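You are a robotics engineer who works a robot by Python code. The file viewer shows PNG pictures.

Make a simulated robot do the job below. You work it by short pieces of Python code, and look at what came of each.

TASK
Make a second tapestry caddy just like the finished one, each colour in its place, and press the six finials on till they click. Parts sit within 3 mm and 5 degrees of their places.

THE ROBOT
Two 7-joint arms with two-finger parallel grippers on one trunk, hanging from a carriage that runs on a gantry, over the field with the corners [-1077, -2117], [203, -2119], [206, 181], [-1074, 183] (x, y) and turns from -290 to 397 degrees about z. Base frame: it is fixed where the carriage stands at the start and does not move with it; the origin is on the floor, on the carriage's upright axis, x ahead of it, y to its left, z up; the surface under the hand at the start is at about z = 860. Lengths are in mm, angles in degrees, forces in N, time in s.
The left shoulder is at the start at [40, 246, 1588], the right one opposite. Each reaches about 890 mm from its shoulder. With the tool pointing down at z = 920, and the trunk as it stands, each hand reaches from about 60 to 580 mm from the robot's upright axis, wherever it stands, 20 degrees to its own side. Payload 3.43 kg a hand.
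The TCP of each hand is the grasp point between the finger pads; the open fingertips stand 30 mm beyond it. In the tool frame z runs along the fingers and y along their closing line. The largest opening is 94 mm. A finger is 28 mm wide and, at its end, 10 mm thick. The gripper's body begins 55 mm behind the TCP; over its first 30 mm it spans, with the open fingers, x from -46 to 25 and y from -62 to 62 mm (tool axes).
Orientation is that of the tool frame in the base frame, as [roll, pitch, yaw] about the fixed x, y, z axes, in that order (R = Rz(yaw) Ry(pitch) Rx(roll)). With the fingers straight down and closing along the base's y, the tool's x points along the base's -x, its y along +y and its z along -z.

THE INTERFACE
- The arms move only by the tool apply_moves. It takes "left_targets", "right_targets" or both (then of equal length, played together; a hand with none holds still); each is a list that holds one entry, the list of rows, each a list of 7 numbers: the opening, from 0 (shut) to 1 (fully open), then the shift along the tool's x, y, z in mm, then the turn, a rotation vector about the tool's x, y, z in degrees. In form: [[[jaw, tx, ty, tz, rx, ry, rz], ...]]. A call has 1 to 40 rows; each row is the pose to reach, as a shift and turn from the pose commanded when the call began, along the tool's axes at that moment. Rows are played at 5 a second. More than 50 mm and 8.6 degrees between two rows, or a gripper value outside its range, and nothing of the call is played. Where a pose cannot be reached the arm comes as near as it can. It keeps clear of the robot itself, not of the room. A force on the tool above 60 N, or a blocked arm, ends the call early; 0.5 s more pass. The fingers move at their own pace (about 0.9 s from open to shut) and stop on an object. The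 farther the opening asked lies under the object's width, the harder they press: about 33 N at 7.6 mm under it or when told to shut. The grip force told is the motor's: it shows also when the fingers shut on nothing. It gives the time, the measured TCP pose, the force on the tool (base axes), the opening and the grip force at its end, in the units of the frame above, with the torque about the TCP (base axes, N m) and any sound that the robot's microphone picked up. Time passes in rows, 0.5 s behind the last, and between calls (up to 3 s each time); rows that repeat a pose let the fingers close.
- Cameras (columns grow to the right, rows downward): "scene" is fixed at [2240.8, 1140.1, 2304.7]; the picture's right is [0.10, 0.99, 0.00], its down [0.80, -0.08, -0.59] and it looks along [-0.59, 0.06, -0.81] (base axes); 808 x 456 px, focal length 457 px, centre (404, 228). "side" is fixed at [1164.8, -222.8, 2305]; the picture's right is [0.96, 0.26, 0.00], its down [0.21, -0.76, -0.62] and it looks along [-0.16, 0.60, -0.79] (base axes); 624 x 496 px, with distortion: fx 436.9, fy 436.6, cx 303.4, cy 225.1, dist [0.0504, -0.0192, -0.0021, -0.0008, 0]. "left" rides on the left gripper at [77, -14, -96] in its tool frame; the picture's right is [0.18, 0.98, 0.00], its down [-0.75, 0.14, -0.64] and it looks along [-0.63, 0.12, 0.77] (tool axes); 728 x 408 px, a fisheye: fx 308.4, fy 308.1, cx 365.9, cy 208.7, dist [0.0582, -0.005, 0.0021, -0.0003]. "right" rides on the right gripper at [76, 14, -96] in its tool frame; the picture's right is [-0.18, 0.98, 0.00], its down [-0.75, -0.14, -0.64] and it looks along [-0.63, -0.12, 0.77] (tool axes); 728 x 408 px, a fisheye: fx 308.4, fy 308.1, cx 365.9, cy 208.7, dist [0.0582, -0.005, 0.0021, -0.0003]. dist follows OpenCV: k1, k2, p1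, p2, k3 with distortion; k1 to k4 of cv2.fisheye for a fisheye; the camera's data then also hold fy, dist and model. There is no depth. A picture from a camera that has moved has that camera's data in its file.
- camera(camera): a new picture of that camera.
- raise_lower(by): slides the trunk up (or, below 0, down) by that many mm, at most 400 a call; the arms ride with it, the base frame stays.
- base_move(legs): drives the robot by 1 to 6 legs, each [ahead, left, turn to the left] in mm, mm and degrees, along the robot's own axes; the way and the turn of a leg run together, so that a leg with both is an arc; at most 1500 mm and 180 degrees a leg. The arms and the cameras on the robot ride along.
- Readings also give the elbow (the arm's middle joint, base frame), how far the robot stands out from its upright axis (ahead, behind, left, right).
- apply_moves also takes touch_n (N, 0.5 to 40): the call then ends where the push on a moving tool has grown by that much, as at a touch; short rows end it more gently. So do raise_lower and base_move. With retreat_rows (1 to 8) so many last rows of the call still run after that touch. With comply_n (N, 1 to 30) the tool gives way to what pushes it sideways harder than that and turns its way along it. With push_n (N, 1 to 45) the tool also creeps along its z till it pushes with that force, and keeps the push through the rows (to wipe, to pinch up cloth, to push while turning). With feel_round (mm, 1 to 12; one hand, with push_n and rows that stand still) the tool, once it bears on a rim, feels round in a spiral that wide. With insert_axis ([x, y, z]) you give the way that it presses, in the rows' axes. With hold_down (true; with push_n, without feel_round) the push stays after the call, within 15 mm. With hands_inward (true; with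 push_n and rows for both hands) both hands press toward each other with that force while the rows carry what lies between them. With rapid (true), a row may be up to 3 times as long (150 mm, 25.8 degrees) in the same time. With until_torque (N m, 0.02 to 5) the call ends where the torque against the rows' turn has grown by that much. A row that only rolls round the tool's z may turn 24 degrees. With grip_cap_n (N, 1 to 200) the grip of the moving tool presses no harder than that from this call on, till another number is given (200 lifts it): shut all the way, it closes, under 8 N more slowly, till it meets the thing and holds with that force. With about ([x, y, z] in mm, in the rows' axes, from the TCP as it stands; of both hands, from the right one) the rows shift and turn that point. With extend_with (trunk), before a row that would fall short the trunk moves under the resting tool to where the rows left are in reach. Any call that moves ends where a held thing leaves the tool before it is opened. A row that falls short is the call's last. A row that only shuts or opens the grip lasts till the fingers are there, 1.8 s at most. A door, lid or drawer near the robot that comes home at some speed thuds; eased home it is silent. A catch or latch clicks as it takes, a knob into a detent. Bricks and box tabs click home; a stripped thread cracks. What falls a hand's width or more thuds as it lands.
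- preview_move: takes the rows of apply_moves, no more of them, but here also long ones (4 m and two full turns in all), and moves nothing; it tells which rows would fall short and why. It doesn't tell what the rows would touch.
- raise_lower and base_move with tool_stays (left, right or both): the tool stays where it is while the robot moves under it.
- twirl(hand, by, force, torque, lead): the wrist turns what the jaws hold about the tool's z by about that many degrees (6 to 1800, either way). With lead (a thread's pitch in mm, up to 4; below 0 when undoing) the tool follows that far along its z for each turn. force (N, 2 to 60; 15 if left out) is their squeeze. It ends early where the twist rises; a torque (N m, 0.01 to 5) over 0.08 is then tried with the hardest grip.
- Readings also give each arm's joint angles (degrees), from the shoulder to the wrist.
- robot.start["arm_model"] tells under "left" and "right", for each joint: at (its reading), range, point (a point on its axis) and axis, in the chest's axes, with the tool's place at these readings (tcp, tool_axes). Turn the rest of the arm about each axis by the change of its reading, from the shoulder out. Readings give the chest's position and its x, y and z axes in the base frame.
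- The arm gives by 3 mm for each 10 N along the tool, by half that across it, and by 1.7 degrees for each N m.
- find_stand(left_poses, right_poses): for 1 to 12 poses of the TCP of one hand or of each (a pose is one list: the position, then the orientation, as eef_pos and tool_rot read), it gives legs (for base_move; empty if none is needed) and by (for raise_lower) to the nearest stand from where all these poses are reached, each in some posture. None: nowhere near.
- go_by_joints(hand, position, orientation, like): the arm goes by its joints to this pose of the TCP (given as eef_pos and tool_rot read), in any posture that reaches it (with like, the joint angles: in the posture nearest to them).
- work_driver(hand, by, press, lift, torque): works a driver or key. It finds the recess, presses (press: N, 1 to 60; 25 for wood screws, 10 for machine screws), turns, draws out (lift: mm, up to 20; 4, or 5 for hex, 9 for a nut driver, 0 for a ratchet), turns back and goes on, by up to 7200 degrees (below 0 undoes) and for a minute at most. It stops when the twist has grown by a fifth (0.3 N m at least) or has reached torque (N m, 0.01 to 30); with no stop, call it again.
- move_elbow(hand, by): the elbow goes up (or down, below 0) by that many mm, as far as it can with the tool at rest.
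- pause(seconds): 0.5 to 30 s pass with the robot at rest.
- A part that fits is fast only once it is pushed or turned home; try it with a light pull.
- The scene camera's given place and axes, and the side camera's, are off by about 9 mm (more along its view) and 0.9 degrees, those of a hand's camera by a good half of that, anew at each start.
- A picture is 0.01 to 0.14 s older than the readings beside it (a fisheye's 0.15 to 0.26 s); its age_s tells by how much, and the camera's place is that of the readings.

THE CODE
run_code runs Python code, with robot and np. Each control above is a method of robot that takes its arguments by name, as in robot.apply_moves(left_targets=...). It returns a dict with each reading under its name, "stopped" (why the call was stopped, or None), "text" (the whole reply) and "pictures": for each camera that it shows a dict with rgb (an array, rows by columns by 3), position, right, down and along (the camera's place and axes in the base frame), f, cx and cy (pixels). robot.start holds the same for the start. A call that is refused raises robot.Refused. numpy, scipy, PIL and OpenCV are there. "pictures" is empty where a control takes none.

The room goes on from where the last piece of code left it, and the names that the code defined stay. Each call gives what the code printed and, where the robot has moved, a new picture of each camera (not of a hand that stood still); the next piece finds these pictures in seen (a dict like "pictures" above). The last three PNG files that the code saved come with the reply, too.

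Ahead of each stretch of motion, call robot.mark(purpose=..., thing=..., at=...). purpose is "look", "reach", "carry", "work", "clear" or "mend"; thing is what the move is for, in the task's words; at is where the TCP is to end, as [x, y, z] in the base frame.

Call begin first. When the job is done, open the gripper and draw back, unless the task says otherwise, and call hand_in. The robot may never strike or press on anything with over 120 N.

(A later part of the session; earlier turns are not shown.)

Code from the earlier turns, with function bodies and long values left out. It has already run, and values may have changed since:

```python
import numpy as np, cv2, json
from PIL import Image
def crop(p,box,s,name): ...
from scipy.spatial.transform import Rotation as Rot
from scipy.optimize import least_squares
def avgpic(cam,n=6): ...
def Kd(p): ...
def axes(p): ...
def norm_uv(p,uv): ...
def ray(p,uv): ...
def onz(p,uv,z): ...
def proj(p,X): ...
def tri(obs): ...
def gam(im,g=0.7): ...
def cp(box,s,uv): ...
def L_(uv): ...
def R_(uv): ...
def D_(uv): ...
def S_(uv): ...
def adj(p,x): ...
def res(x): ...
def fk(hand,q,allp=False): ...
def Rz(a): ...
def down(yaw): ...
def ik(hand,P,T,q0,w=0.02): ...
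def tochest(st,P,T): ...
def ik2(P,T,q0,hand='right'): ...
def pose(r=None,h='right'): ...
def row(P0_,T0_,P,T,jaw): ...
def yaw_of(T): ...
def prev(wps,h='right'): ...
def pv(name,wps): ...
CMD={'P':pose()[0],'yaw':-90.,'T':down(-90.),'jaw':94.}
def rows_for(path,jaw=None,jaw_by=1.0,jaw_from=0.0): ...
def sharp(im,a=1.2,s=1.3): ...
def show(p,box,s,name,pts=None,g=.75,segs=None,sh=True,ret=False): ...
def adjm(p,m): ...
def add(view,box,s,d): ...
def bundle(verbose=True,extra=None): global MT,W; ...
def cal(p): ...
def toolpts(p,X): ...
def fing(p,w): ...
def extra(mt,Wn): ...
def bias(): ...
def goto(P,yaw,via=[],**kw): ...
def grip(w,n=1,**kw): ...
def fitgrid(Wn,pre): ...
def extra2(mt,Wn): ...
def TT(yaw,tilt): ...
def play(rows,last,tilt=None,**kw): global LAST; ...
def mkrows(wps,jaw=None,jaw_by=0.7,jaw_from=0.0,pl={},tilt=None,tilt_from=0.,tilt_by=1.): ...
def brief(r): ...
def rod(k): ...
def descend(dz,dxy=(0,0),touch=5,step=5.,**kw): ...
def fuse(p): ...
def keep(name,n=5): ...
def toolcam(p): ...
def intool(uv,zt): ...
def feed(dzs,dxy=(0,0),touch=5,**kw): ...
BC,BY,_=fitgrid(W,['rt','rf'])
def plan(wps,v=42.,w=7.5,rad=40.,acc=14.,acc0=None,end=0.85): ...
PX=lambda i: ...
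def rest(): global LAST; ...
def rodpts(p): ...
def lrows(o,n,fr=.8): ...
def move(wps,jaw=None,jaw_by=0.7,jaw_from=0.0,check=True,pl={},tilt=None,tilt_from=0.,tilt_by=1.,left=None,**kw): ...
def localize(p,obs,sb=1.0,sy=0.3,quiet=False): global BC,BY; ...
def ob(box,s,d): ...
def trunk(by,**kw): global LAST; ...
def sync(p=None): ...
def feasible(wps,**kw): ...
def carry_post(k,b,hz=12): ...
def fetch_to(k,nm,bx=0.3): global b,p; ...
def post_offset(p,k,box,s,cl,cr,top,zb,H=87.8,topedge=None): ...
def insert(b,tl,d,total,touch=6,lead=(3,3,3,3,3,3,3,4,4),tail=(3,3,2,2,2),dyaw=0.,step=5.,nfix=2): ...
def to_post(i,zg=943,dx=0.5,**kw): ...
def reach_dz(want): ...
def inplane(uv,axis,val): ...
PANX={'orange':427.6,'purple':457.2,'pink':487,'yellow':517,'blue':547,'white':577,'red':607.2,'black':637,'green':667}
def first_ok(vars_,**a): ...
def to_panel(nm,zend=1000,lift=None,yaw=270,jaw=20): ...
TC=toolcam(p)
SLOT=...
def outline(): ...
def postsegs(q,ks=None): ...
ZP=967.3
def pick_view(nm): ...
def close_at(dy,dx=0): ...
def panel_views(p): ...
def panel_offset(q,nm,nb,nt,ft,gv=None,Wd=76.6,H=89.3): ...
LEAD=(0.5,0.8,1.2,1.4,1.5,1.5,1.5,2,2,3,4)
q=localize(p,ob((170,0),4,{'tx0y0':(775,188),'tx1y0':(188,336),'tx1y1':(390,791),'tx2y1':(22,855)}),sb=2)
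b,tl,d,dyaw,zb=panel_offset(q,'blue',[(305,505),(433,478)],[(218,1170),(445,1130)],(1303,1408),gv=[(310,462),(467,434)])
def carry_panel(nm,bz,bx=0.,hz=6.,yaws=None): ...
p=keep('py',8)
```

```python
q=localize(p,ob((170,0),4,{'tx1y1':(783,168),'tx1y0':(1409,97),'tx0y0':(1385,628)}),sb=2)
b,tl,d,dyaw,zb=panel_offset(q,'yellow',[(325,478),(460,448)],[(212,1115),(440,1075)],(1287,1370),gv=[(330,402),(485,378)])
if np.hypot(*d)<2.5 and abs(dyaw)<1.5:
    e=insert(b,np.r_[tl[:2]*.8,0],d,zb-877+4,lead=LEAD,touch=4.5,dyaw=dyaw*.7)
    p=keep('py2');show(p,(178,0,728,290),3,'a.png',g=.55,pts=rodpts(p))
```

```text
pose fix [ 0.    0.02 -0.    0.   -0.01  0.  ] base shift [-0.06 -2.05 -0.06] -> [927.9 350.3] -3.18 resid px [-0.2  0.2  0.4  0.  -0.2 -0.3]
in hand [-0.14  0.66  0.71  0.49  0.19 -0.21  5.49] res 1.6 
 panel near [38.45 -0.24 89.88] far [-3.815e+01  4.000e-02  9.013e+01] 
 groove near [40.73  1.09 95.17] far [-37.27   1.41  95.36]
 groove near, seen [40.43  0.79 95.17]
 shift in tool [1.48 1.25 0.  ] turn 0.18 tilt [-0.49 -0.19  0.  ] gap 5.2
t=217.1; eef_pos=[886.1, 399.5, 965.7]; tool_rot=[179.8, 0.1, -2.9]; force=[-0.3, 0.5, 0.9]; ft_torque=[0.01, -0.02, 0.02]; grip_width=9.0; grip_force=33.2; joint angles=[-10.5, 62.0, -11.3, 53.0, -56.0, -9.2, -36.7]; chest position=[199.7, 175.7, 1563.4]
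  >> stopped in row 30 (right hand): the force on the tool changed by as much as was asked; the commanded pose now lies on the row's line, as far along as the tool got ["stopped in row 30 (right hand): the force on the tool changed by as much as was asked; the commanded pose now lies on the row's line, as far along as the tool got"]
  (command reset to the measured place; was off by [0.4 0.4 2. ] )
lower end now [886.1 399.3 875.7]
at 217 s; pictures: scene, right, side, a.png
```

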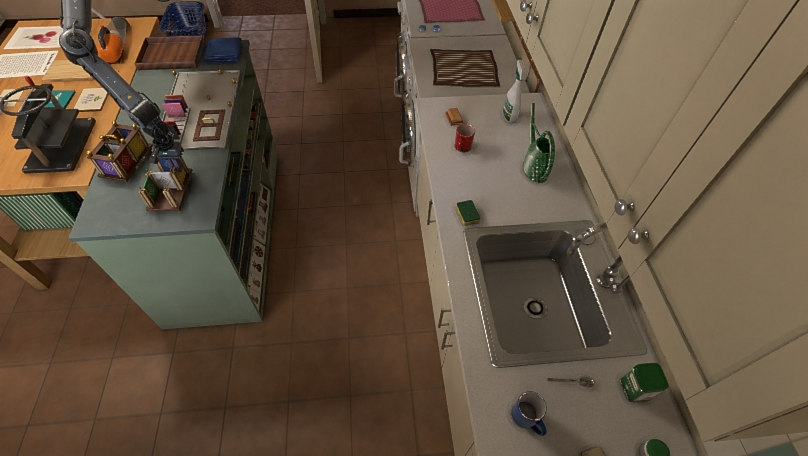

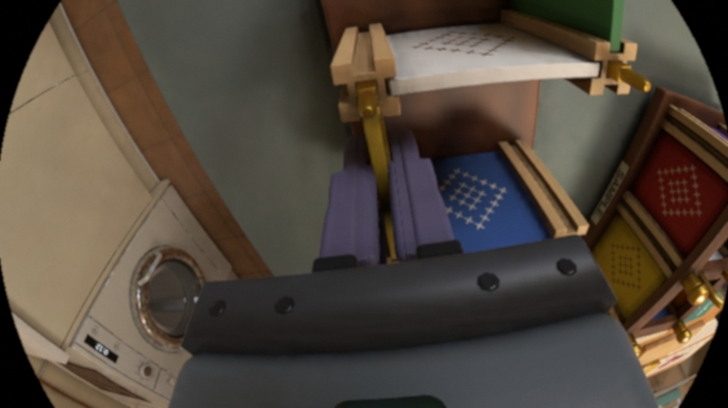

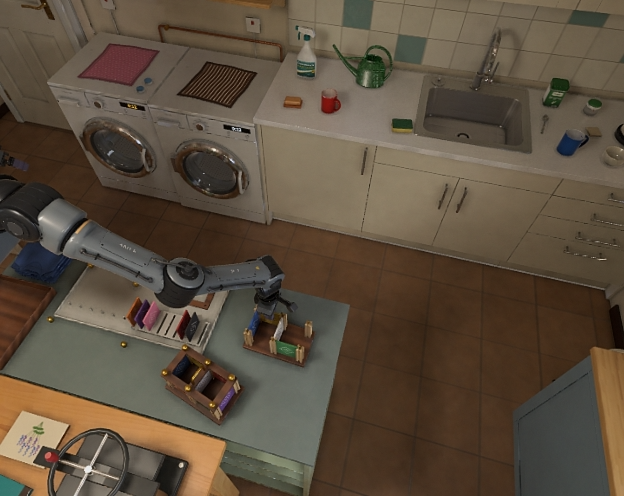

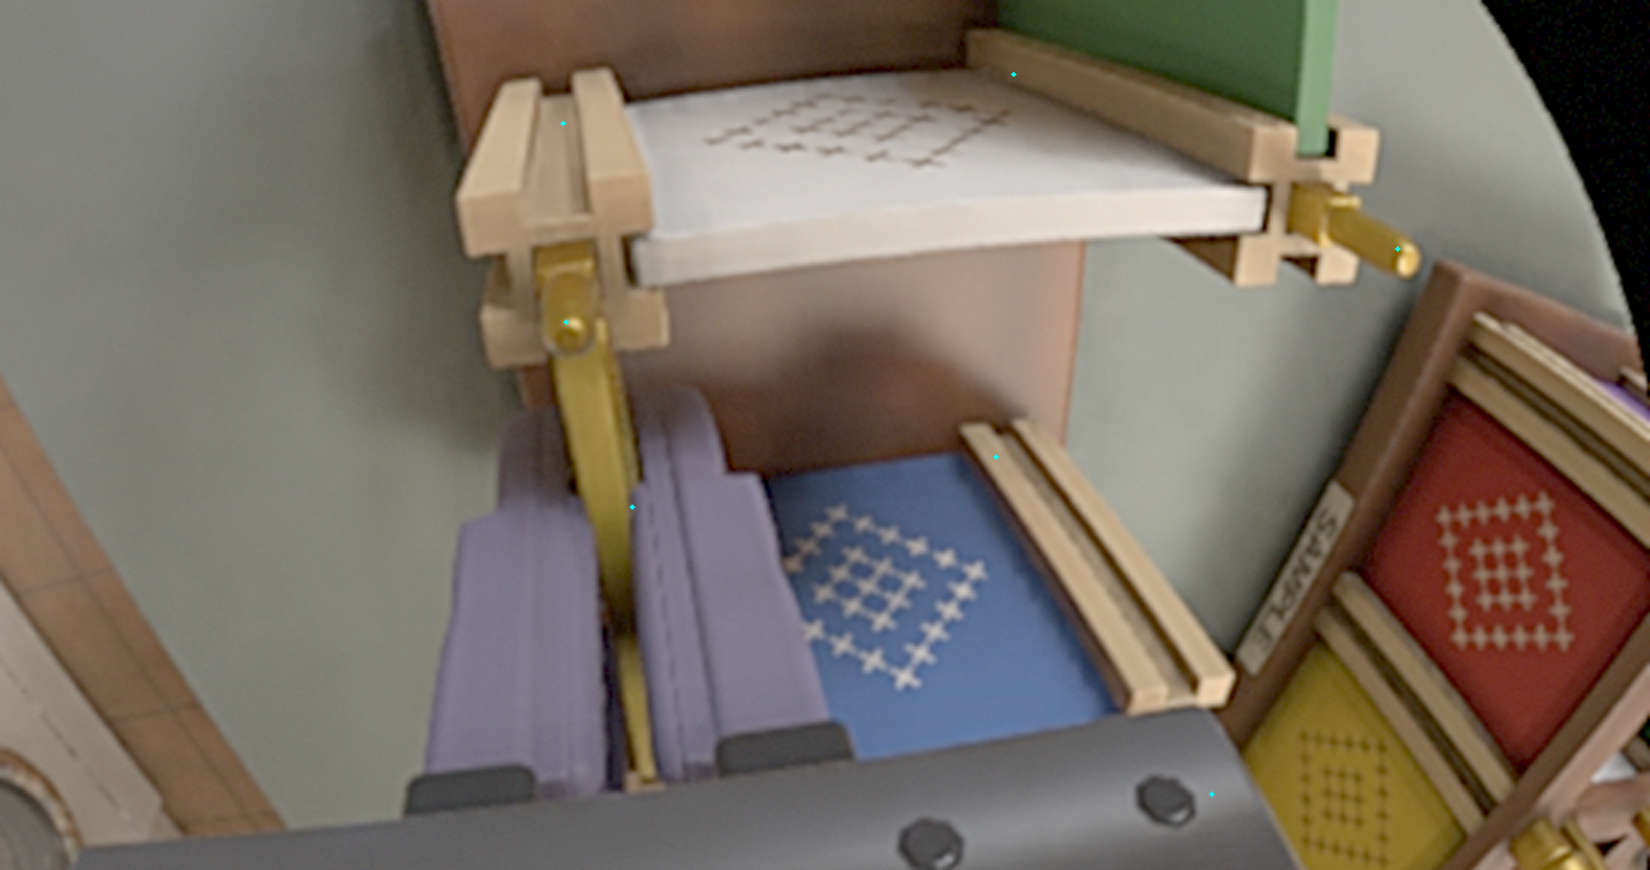

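```python
robot.mark(purpose="clear",thing="yellow panel in its grooves",at=[886,399,1040])
grip(20)
PANX['orange']=426.6;PANY=301.3
to_panel('orange',zend=952,lift=1042)
g0=pick_view('orange')
```

```text
t=217.9; eef_pos=[885.0, 397.3, 966.4]; tool_rot=[179.8, 0.1, -2.9]; force=[-1.4, -0.1, 0.6]; ft_torque=[0.0, 0.01, -0.03]; grip_width=20.1; grip_force=0.0; joint angles=[-10.8, 62.0, -11.1, 53.2, -55.9, -9.1, -36.6]; chest position=[199.8, 175.7, 1563.5]
  meas-cmd [-0.7 -1.8  0.7]
variant 0 [[886.0, 399.0, 1042.0, -3.0], [679.0, 362.0, 1040.0, -46.0], [477.0, 325.0, 1015.0, -86.0], [427.0, 301.0, 1000.0, -90.0], [427.0, 301.0, 952.0, -90.0]]
t=222.0; eef_pos=[426.9, 301.4, 953.8]; tool_rot=[179.8, -0.1, -90.1]; force=[-0.3, -0.1, -0.4]; ft_torque=[-0.01, -0.03, 0.01]; grip_width=20.1; grip_force=0.1; joint angles=[-35.1, 37.8, -26.8, 114.4, -25.6, -63.3, 67.3]; chest position=[199.8, 175.8, 1563.5]
  meas-cmd [0.3 0.1 1.8]
at 222 s; pictures: scene, right, side, c.png
```

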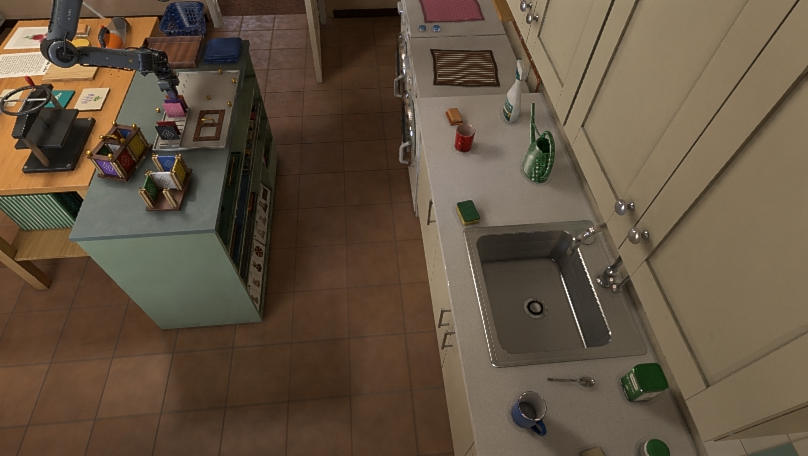

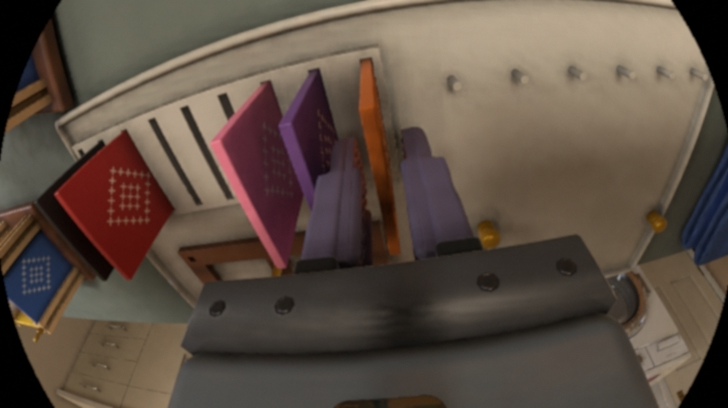

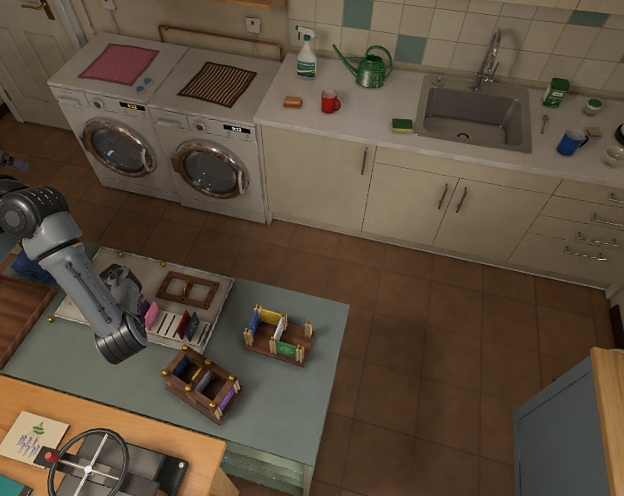

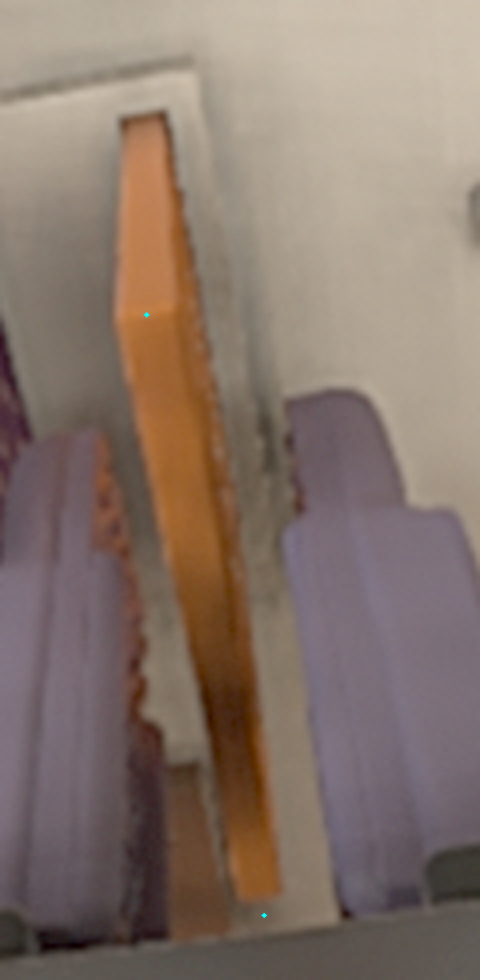

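```python
grip(0,2)
carry_panel('orange',91.,bx=-0.5);rest()
p=keep('po',8)
def panel_views(p,box=(170,0,570,230)):
    a=show(p,(338,20,398,75),14,'',g=.55,ret=True,segs=None);b_=show(p,(345,85,405,140),14,'',g=.5,ret=True)
    c_=show(p,(360,215,420,270),14,'',g=.5,ret=True);d_=show(p,(338,20,398,75),14,'',g=.55,ret=True,segs=postsegs(p))
    Image.fromarray(np.vstack([np.hstack([a,d_]),np.hstack([b_,c_])])).save('a.png')
    show(p,box,4,'b.png',g=.6,pts=rodpts(p))
panel_views(p)
```

```text
t=222.9; eef_pos=[426.3, 302.0, 954.5]; tool_rot=[179.8, -0.1, -90.1]; force=[0.4, 0.5, -0.4]; ft_torque=[0.01, 0.0, 0.02]; grip_width=8.8; grip_force=32.9; joint angles=[-35.1, 37.6, -26.6, 114.4, -25.9, -63.3, 67.4]; chest position=[199.8, 175.7, 1563.4]
  meas-cmd [-0.3  0.7  2.5]
variant 0 [[427.0, 301.0, 1064.0, -90.0], [497.0, 326.0, 1066.0, -77.0], [631.0, 330.0, 1082.0, -47.0], [846.0, 311.0, 1092.0, -3.0], [881.0, 308.0, 1092.0, -3.0], [881.0, 308.0, 1064.0, -3.0]]
t=228.7; eef_pos=[881.2, 307.5, 1064.0]; tool_rot=[-179.9, -0.1, -3.4]; force=[0.1, -0.5, 0.0]; ft_torque=[-0.01, 0.01, -0.01]; grip_width=8.8; grip_force=33.1; joint angles=[-27.8, 102.7, -53.3, 89.5, -8.3, 11.6, 9.2]; chest position=[199.7, 175.7, 1563.6]
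  meas-cmd [ 0.2 -0.3 -0.3]
at 229 s; pictures: scene, right, side, a.png, b.png
```

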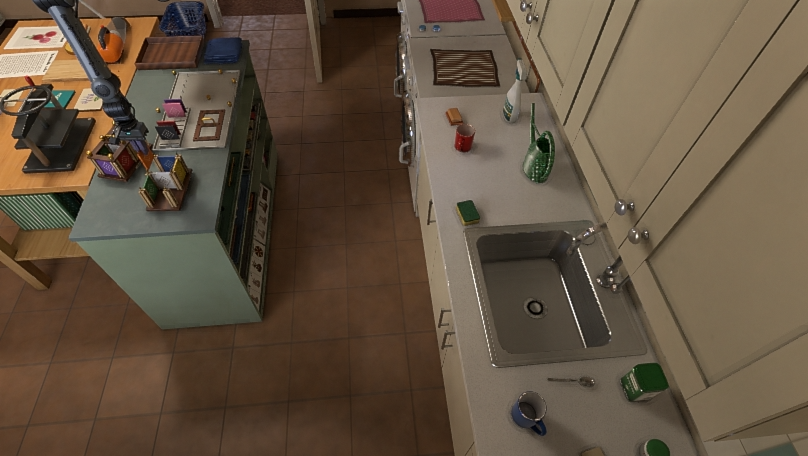

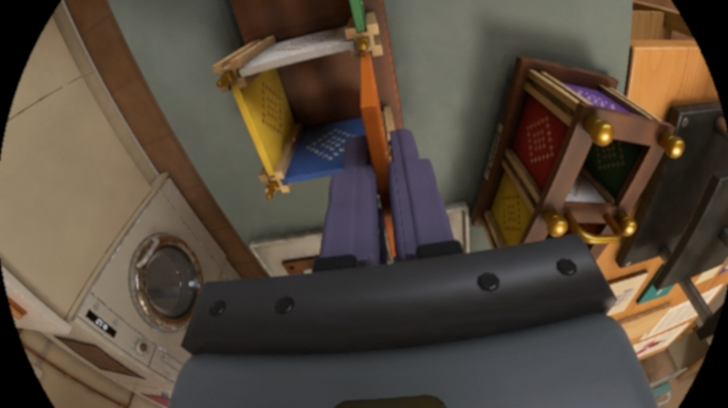

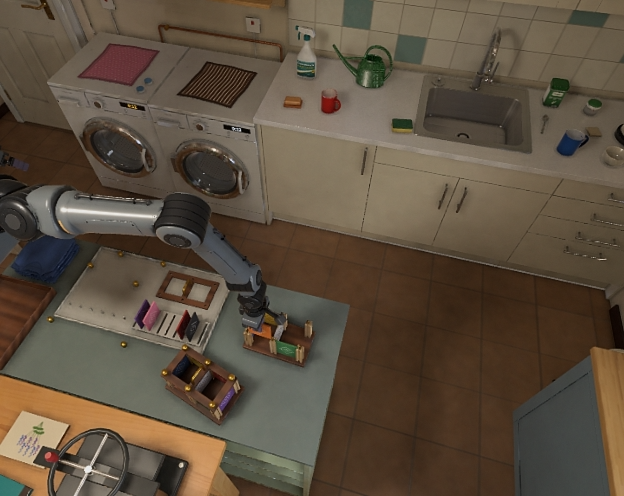

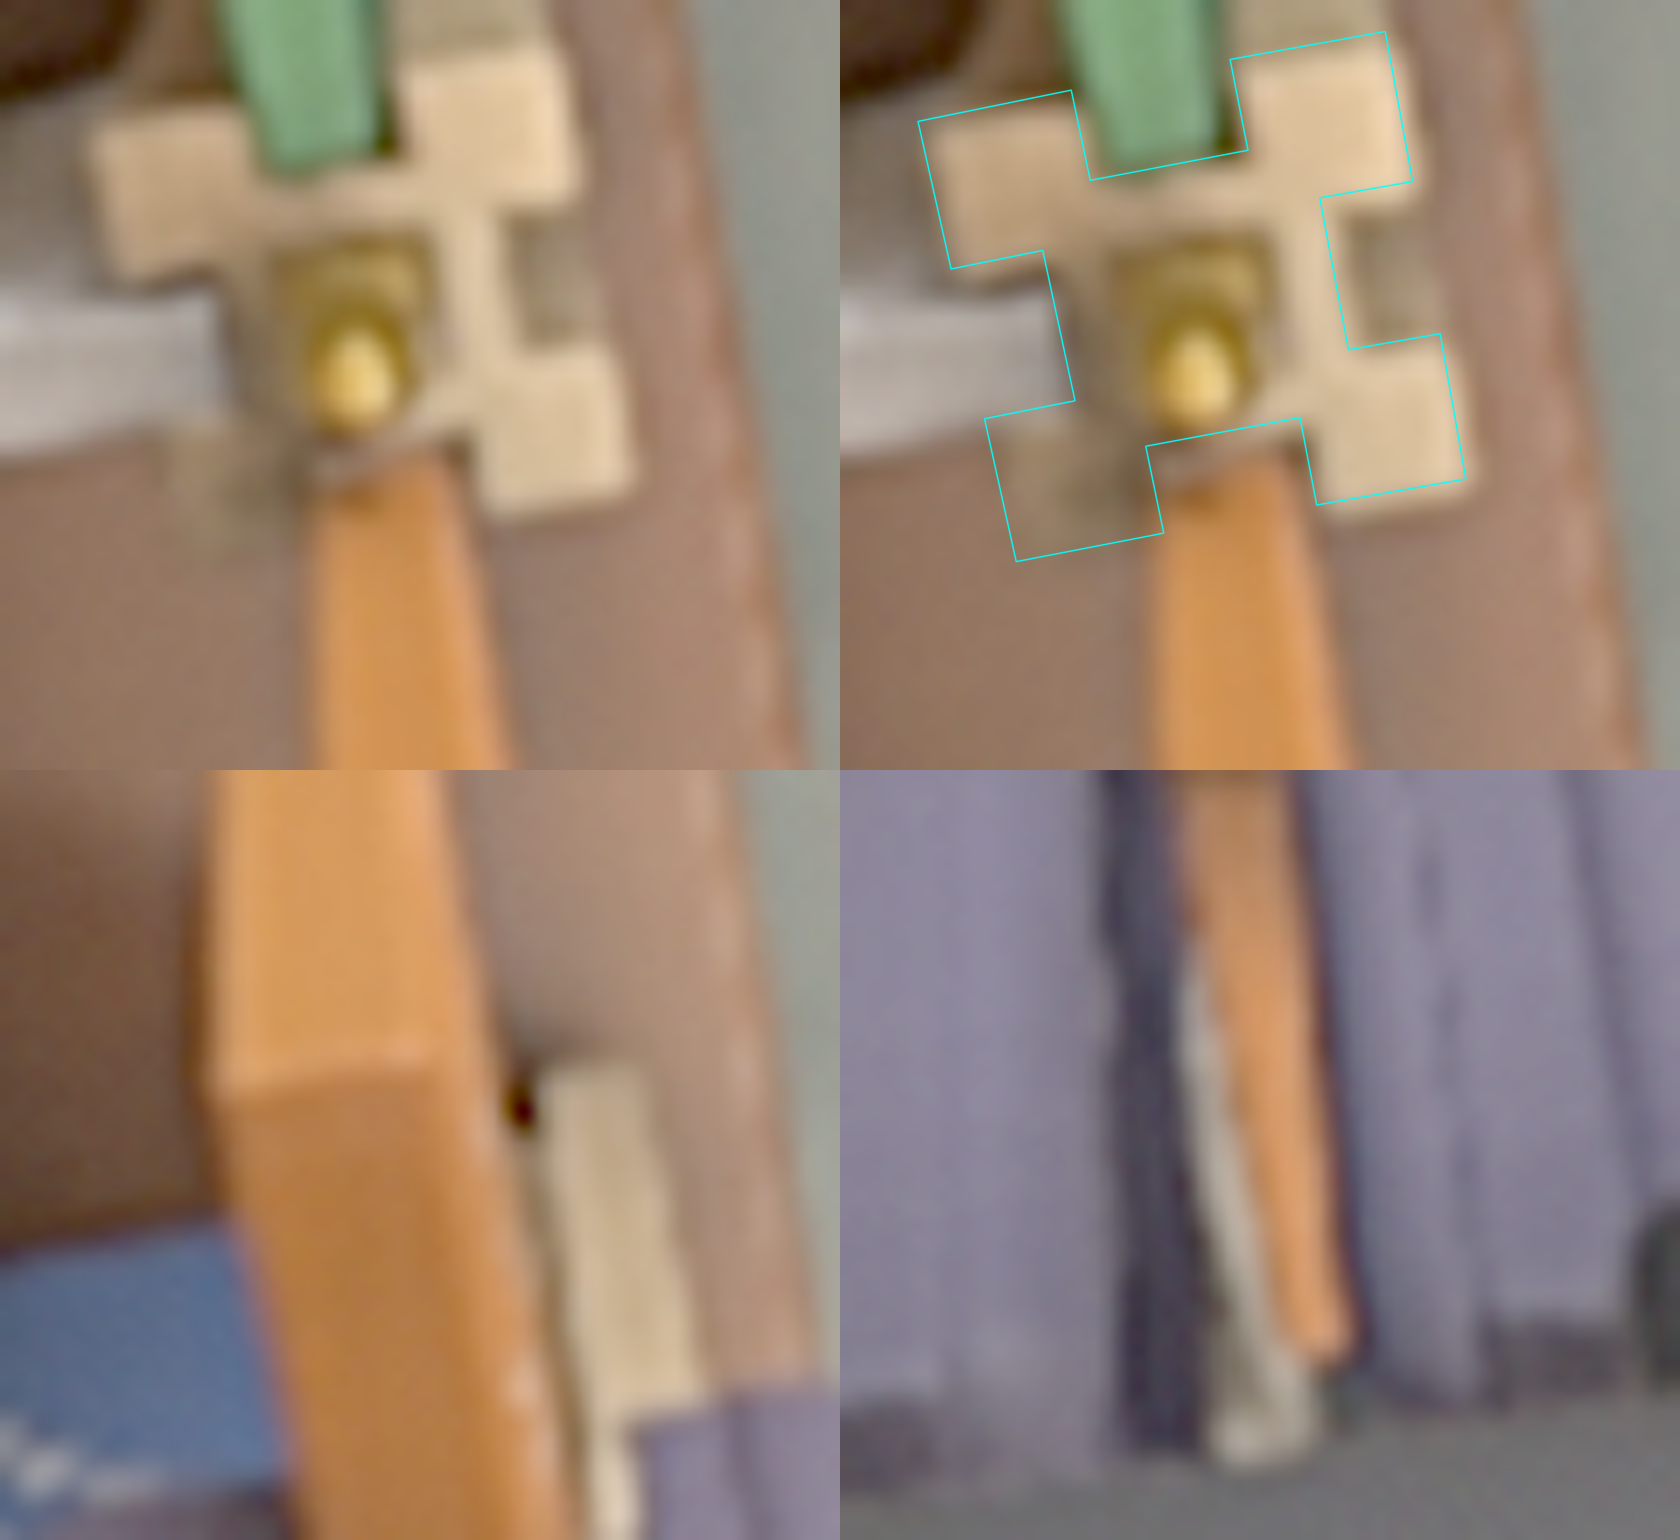

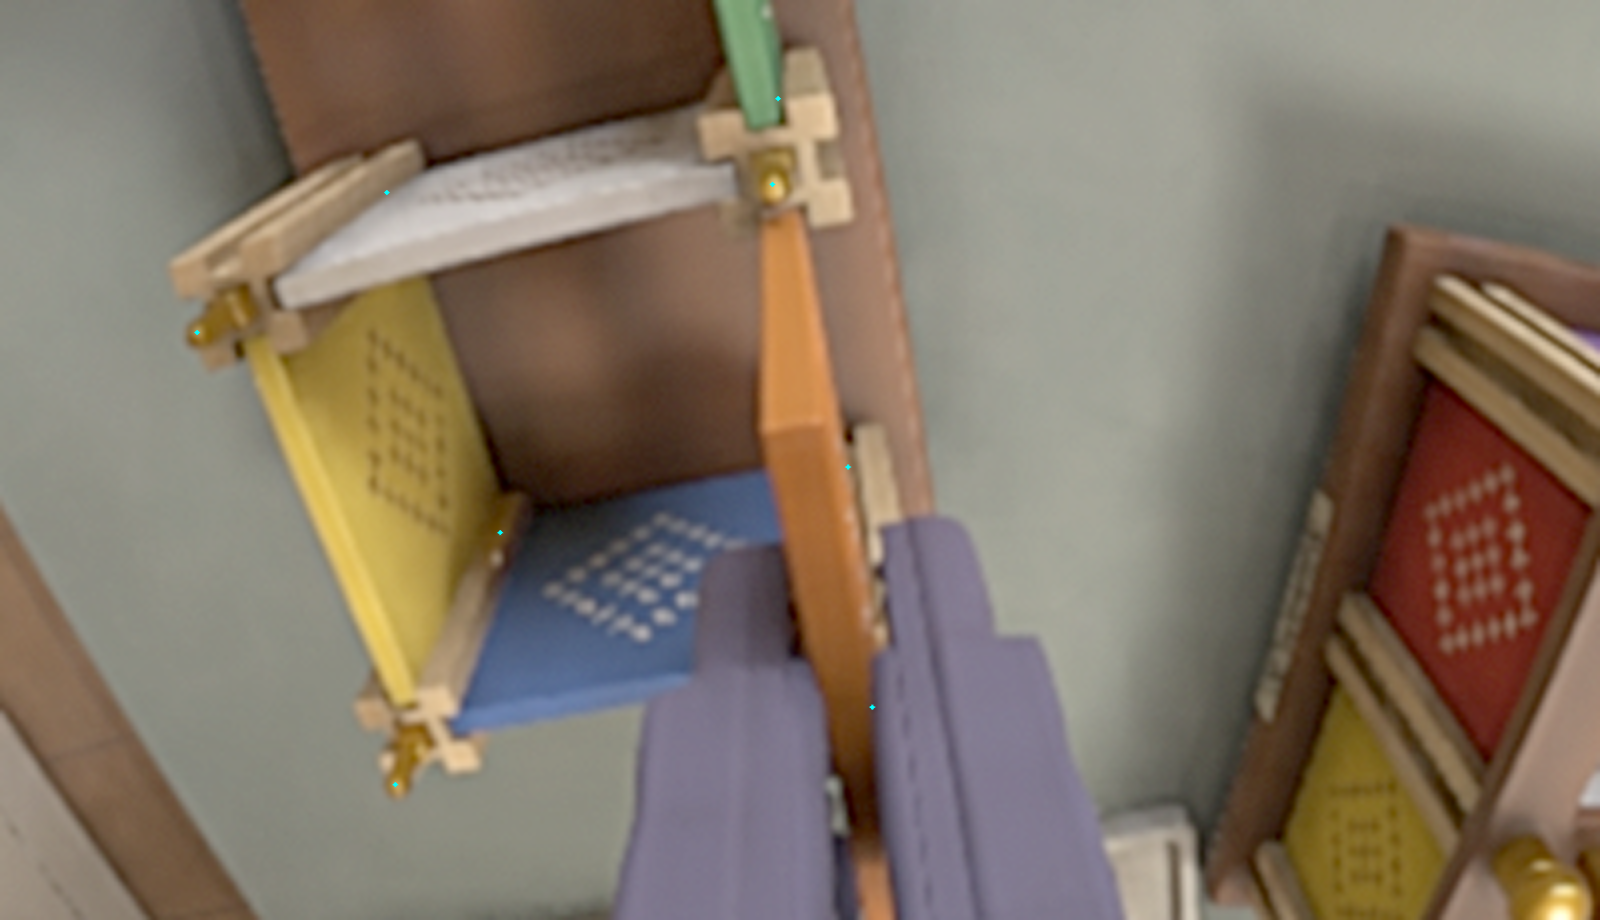

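```python
def panel_offset(q,nm,nb,nt,ft,gv=None,Wd=76.6,H=89.0,z0=0.):
    nb=[cp((338,20),14,u) for u in nb];nt=[cp((345,85),14,(u[0],u[1]-770)) for u in nt];ft=[cp((360,215),14,(ft[0]-840,ft[1]-770))]
    def f(x):
        Rm=Rot.from_rotvec(np.radians(x[3:6])).as_matrix();h=x[6]/2
        X=np.array([(Wd/2,-h,H),(Wd/2,h,H),(Wd/2,-h,0),(Wd/2,h,0),(-Wd/2,-h,0)])@Rm.T+x[:3]
        return np.r_[((proj(TC,X)-np.array(nb+nt+ft))/np.array([.3,.3,.5,.5,.6])[:,None]).ravel(),(x[2]-z0)/1.0,x[4]/1.,(x[6]-5)/.3]
    s=least_squares(f,[0,0,0,0,0,0,5.]);x=s.x;Rm=Rot.from_rotvec(np.radians(x[3:6])).as_matrix()
    b=Rm@[0,0,H]+x[:3];bn=Rm@[Wd/2,0,H]+x[:3];bf=Rm@[-Wd/2,0,H]+x[:3]
    gs=sorted([q['T'].T@(np.r_[rod(k),ZP]-q['P']) for k in SLOT[nm]],key=lambda v:-v[0])
    gn=gs[0]-[6,0,0];gf=gs[1]+[6,0,0]
    print('in hand',x.round(2),'res',np.abs(s.fun).max().round(1),'\n panel near',bn.round(2),'far',bf.round(2),'\n groove near',gn.round(2),'far',gf.round(2))
    if gv:
        g=intool([cp((338,20),14,u) for u in gv],gn[2]).mean(0);print(' groove near, seen',g.round(2));gn=(gn+2*g)/3
    dt=(gn+gf)/2-b;dt[2]=0
    dyaw=-np.degrees(((gn[1]-bn[1])-(gf[1]-bf[1]))/Wd)
    a=Rm@[0,0,1];tl=np.degrees([a[1],-a[0],0])
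    print(' shift in tool',dt.round(2),'turn',round(dyaw,2),'tilt',tl.round(2),'gap',round(gn[2]-b[2],1))
    return b,tl,(q['T']@dt)[:2],dyaw,(q['P']+q['T']@b)[2]
q=localize(p,ob((170,0),4,{'tx1y0':(774,186),'tx1y1':(200,333),'tx0y1':(398,786)}),sb=2)
b,tl,d,dyaw,zb=panel_offset(q,'orange',[(320,485),(447,452)],[(212,1092),(440,1052)],(1288,1362),gv=[(312,455),(470,428)],z0=2.8)
if np.hypot(*d)<2.5 and abs(dyaw)<1.5:
    e=insert(b,np.r_[tl[:2]*.8,0],d,zb-876.5+4,lead=LEAD,touch=4.5,dyaw=dyaw*.7)
    p=keep('po2');show(p,(30,0,580,290),3,'a.png',g=.55,pts=rodpts(p))
```

```text
pose fix [ 0.01  0.01  0.07  0.01 -0.   -0.  ] base shift [-0.35 -0.33  0.05] -> [927.6 350. ] -3.13 resid px [ 0.3 -0.1 -0.2  0.2 -0.1 -0.1]
in hand [-0.02  0.69  1.64  0.8  -0.12 -0.2   5.41] res 1.4 
 panel near [38.09 -0.69 90.71] far [-38.51  -0.41  90.56] 
 groove near [38.17 -0.32 97.05] far [-3.983e+01 -9.000e-02  9.681e+01]
 groove near, seen [37.95 -0.4  97.05]
 shift in tool [-0.7   0.32  0.  ] turn 0.01 tilt [-0.8   0.12  0.  ] gap 6.4
t=235.7; eef_pos=[880.8, 308.7, 967.3]; tool_rot=[179.5, -0.1, -3.3]; force=[-0.5, -1.1, -0.3]; ft_torque=[0.01, 0.0, -0.02]; grip_width=8.8; grip_force=33.8; joint angles=[-21.1, 80.6, -43.7, 70.9, -25.4, 8.4, -8.2]; chest position=[199.8, 175.7, 1563.6]
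  >> stopped in row 30 (right hand): the force on the tool changed by as much as was asked; the commanded pose now lies on the row's line, as far along as the tool got ["stopped in row 30 (right hand): the force on the tool changed by as much as was asked; the commanded pose now lies on the row's line, as far along as the tool got"]
  (command reset to the measured place; was off by [0.6 0.1 4.1] )
lower end now [880.7 308.5 876.7]
at 236 s; pictures: scene, right, side, a.png
```

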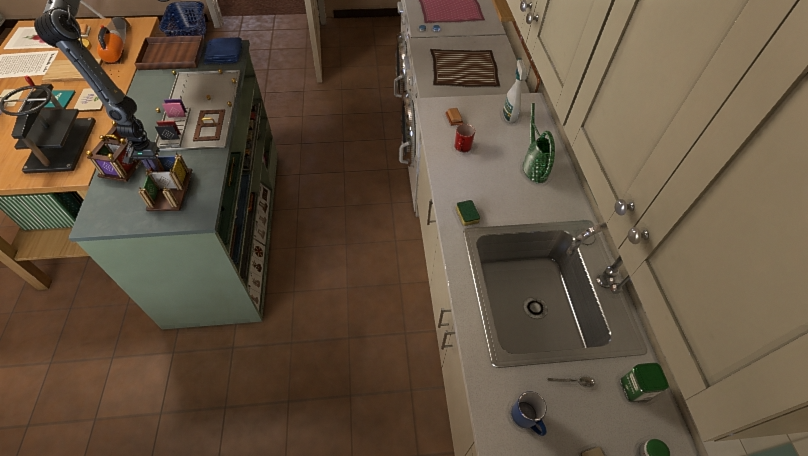

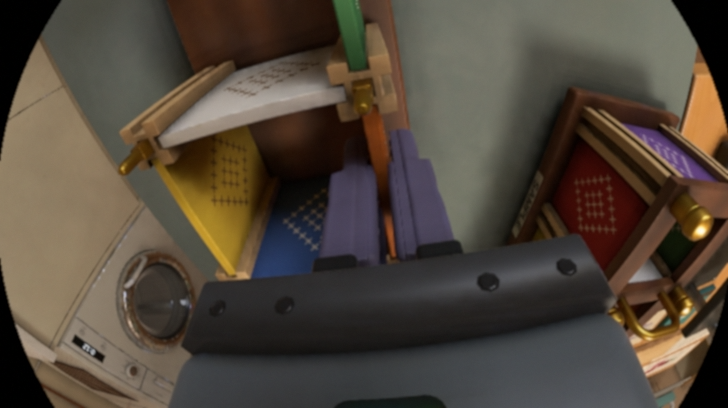

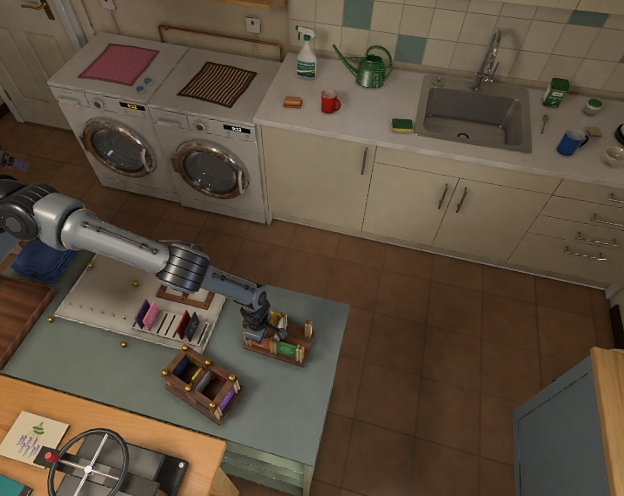

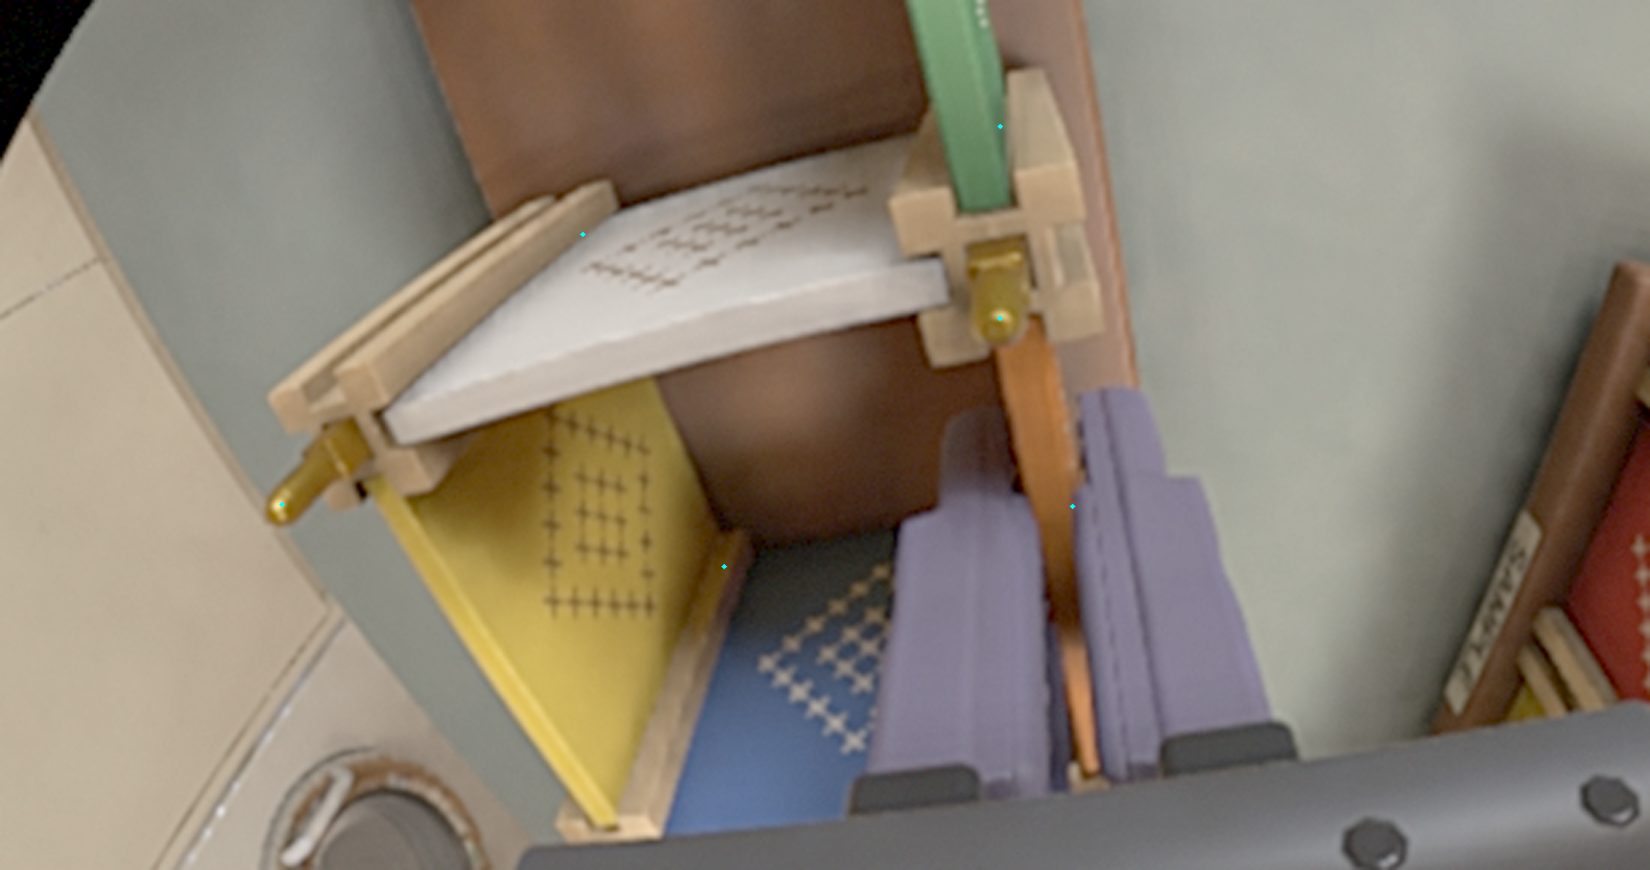

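```python
robot.mark(purpose="clear",thing="orange panel in its grooves",at=[881,308,1040])
grip(20)
PANX['purple']=456.5
to_panel('purple',zend=951,lift=1042)
g0=pick_view('purple')
```

```text
t=236.5; eef_pos=[880.9, 308.8, 967.2]; tool_rot=[179.0, -0.1, -3.3]; force=[0.0, 0.3, 0.7]; ft_torque=[0.0, 0.01, -0.02]; grip_width=19.9; grip_force=0.0; joint angles=[-20.5, 80.4, -43.7, 70.6, -26.5, 8.3, -8.6]; chest position=[199.8, 175.7, 1563.6]
  meas-cmd [ 0.7  0.2 -0.1]
variant 0 [[880.0, 309.0, 1042.0, -3.0], [690.0, 317.0, 1040.0, -47.0], [506.0, 325.0, 1015.0, -86.0], [456.0, 301.0, 1000.0, -90.0], [456.0, 301.0, 951.0, -90.0]]
t=240.7; eef_pos=[457.0, 300.6, 949.7]; tool_rot=[180.0, 0.0, -89.9]; force=[-0.1, 0.4, -0.7]; ft_torque=[0.0, -0.04, 0.02]; grip_width=19.9; grip_force=0.1; joint angles=[-15.4, 55.8, -52.3, 113.8, -28.8, -54.6, 93.1]; chest position=[199.8, 175.7, 1563.6]
  meas-cmd [ 0.5 -0.7 -1.3]
at 241 s; pictures: scene, right, side, c.png
```

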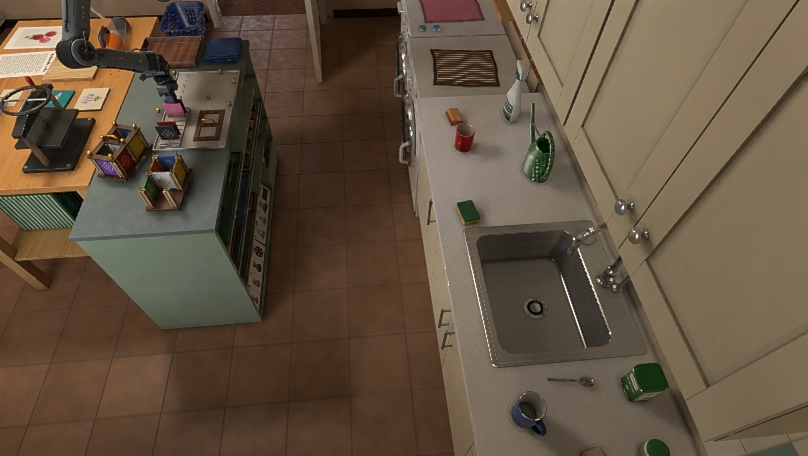

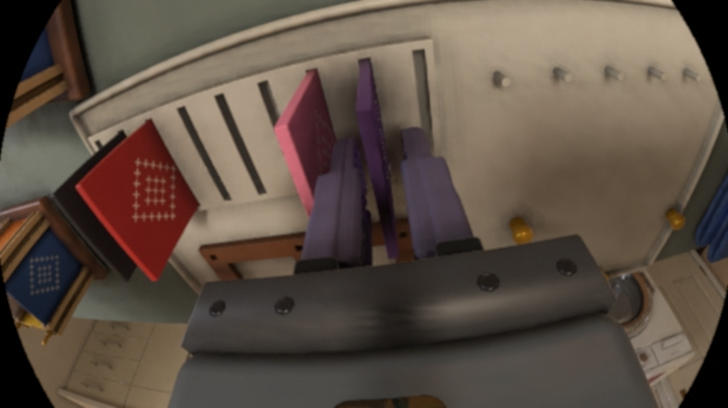

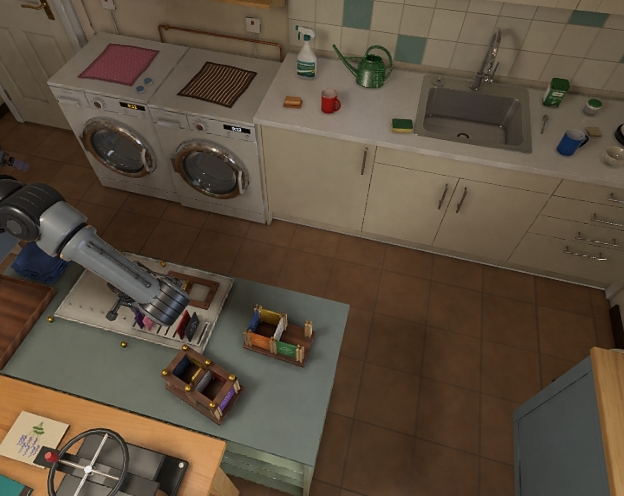

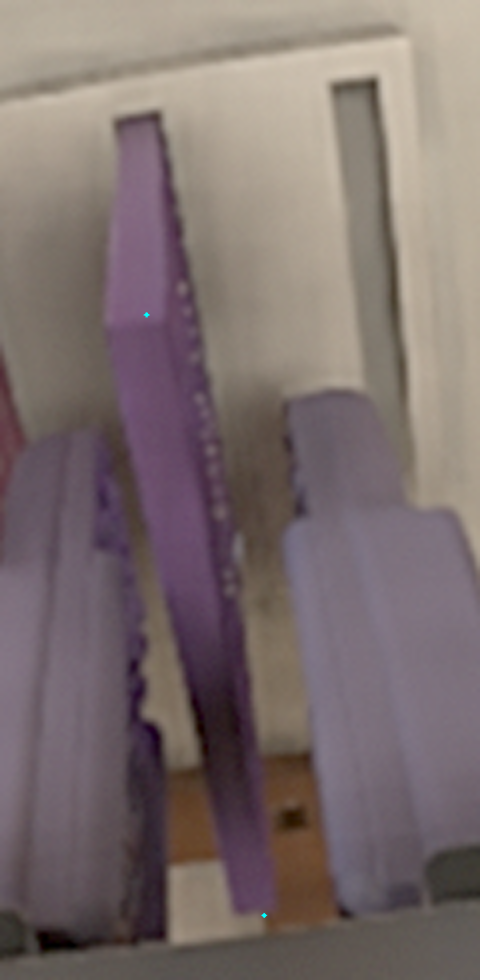

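```python
grip(0,2)
carry_panel('purple',88.5,bx=-0.3);rest()
p=keep('pp',8);panel_views(p,(270,0,670,230))
```

```text
t=241.7; eef_pos=[456.6, 302.0, 952.7]; tool_rot=[180.0, 0.0, -89.9]; force=[0.8, -0.1, 1.3]; ft_torque=[-0.01, 0.03, -0.01]; grip_width=9.2; grip_force=32.9; joint angles=[-15.3, 55.8, -52.1, 114.0, -29.2, -54.7, 93.4]; chest position=[199.7, 175.7, 1563.6]
  meas-cmd [0.1 0.7 1.7]
variant 0 [[456.0, 301.0, 1062.0, -90.0], [526.0, 326.0, 1064.0, -90.0], [709.0, 330.0, 1079.0, -92.0], [982.0, 343.0, 1090.0, -93.0], [1017.0, 345.0, 1090.0, -93.0], [1017.0, 345.0, 1062.0, -93.0]]
t=247.0; eef_pos=[1017.0, 344.5, 1061.8]; tool_rot=[-179.8, -0.1, -93.3]; force=[0.7, 0.4, -0.2]; ft_torque=[0.0, -0.03, 0.0]; grip_width=9.2; grip_force=32.6; joint angles=[14.0, 73.2, -47.7, 26.6, -58.9, 19.8, 44.5]; chest position=[199.8, 175.7, 1563.5]
  meas-cmd [-0.4 -0.3  0. ]
at 248 s; pictures: scene, right, side, a.png, b.png
```

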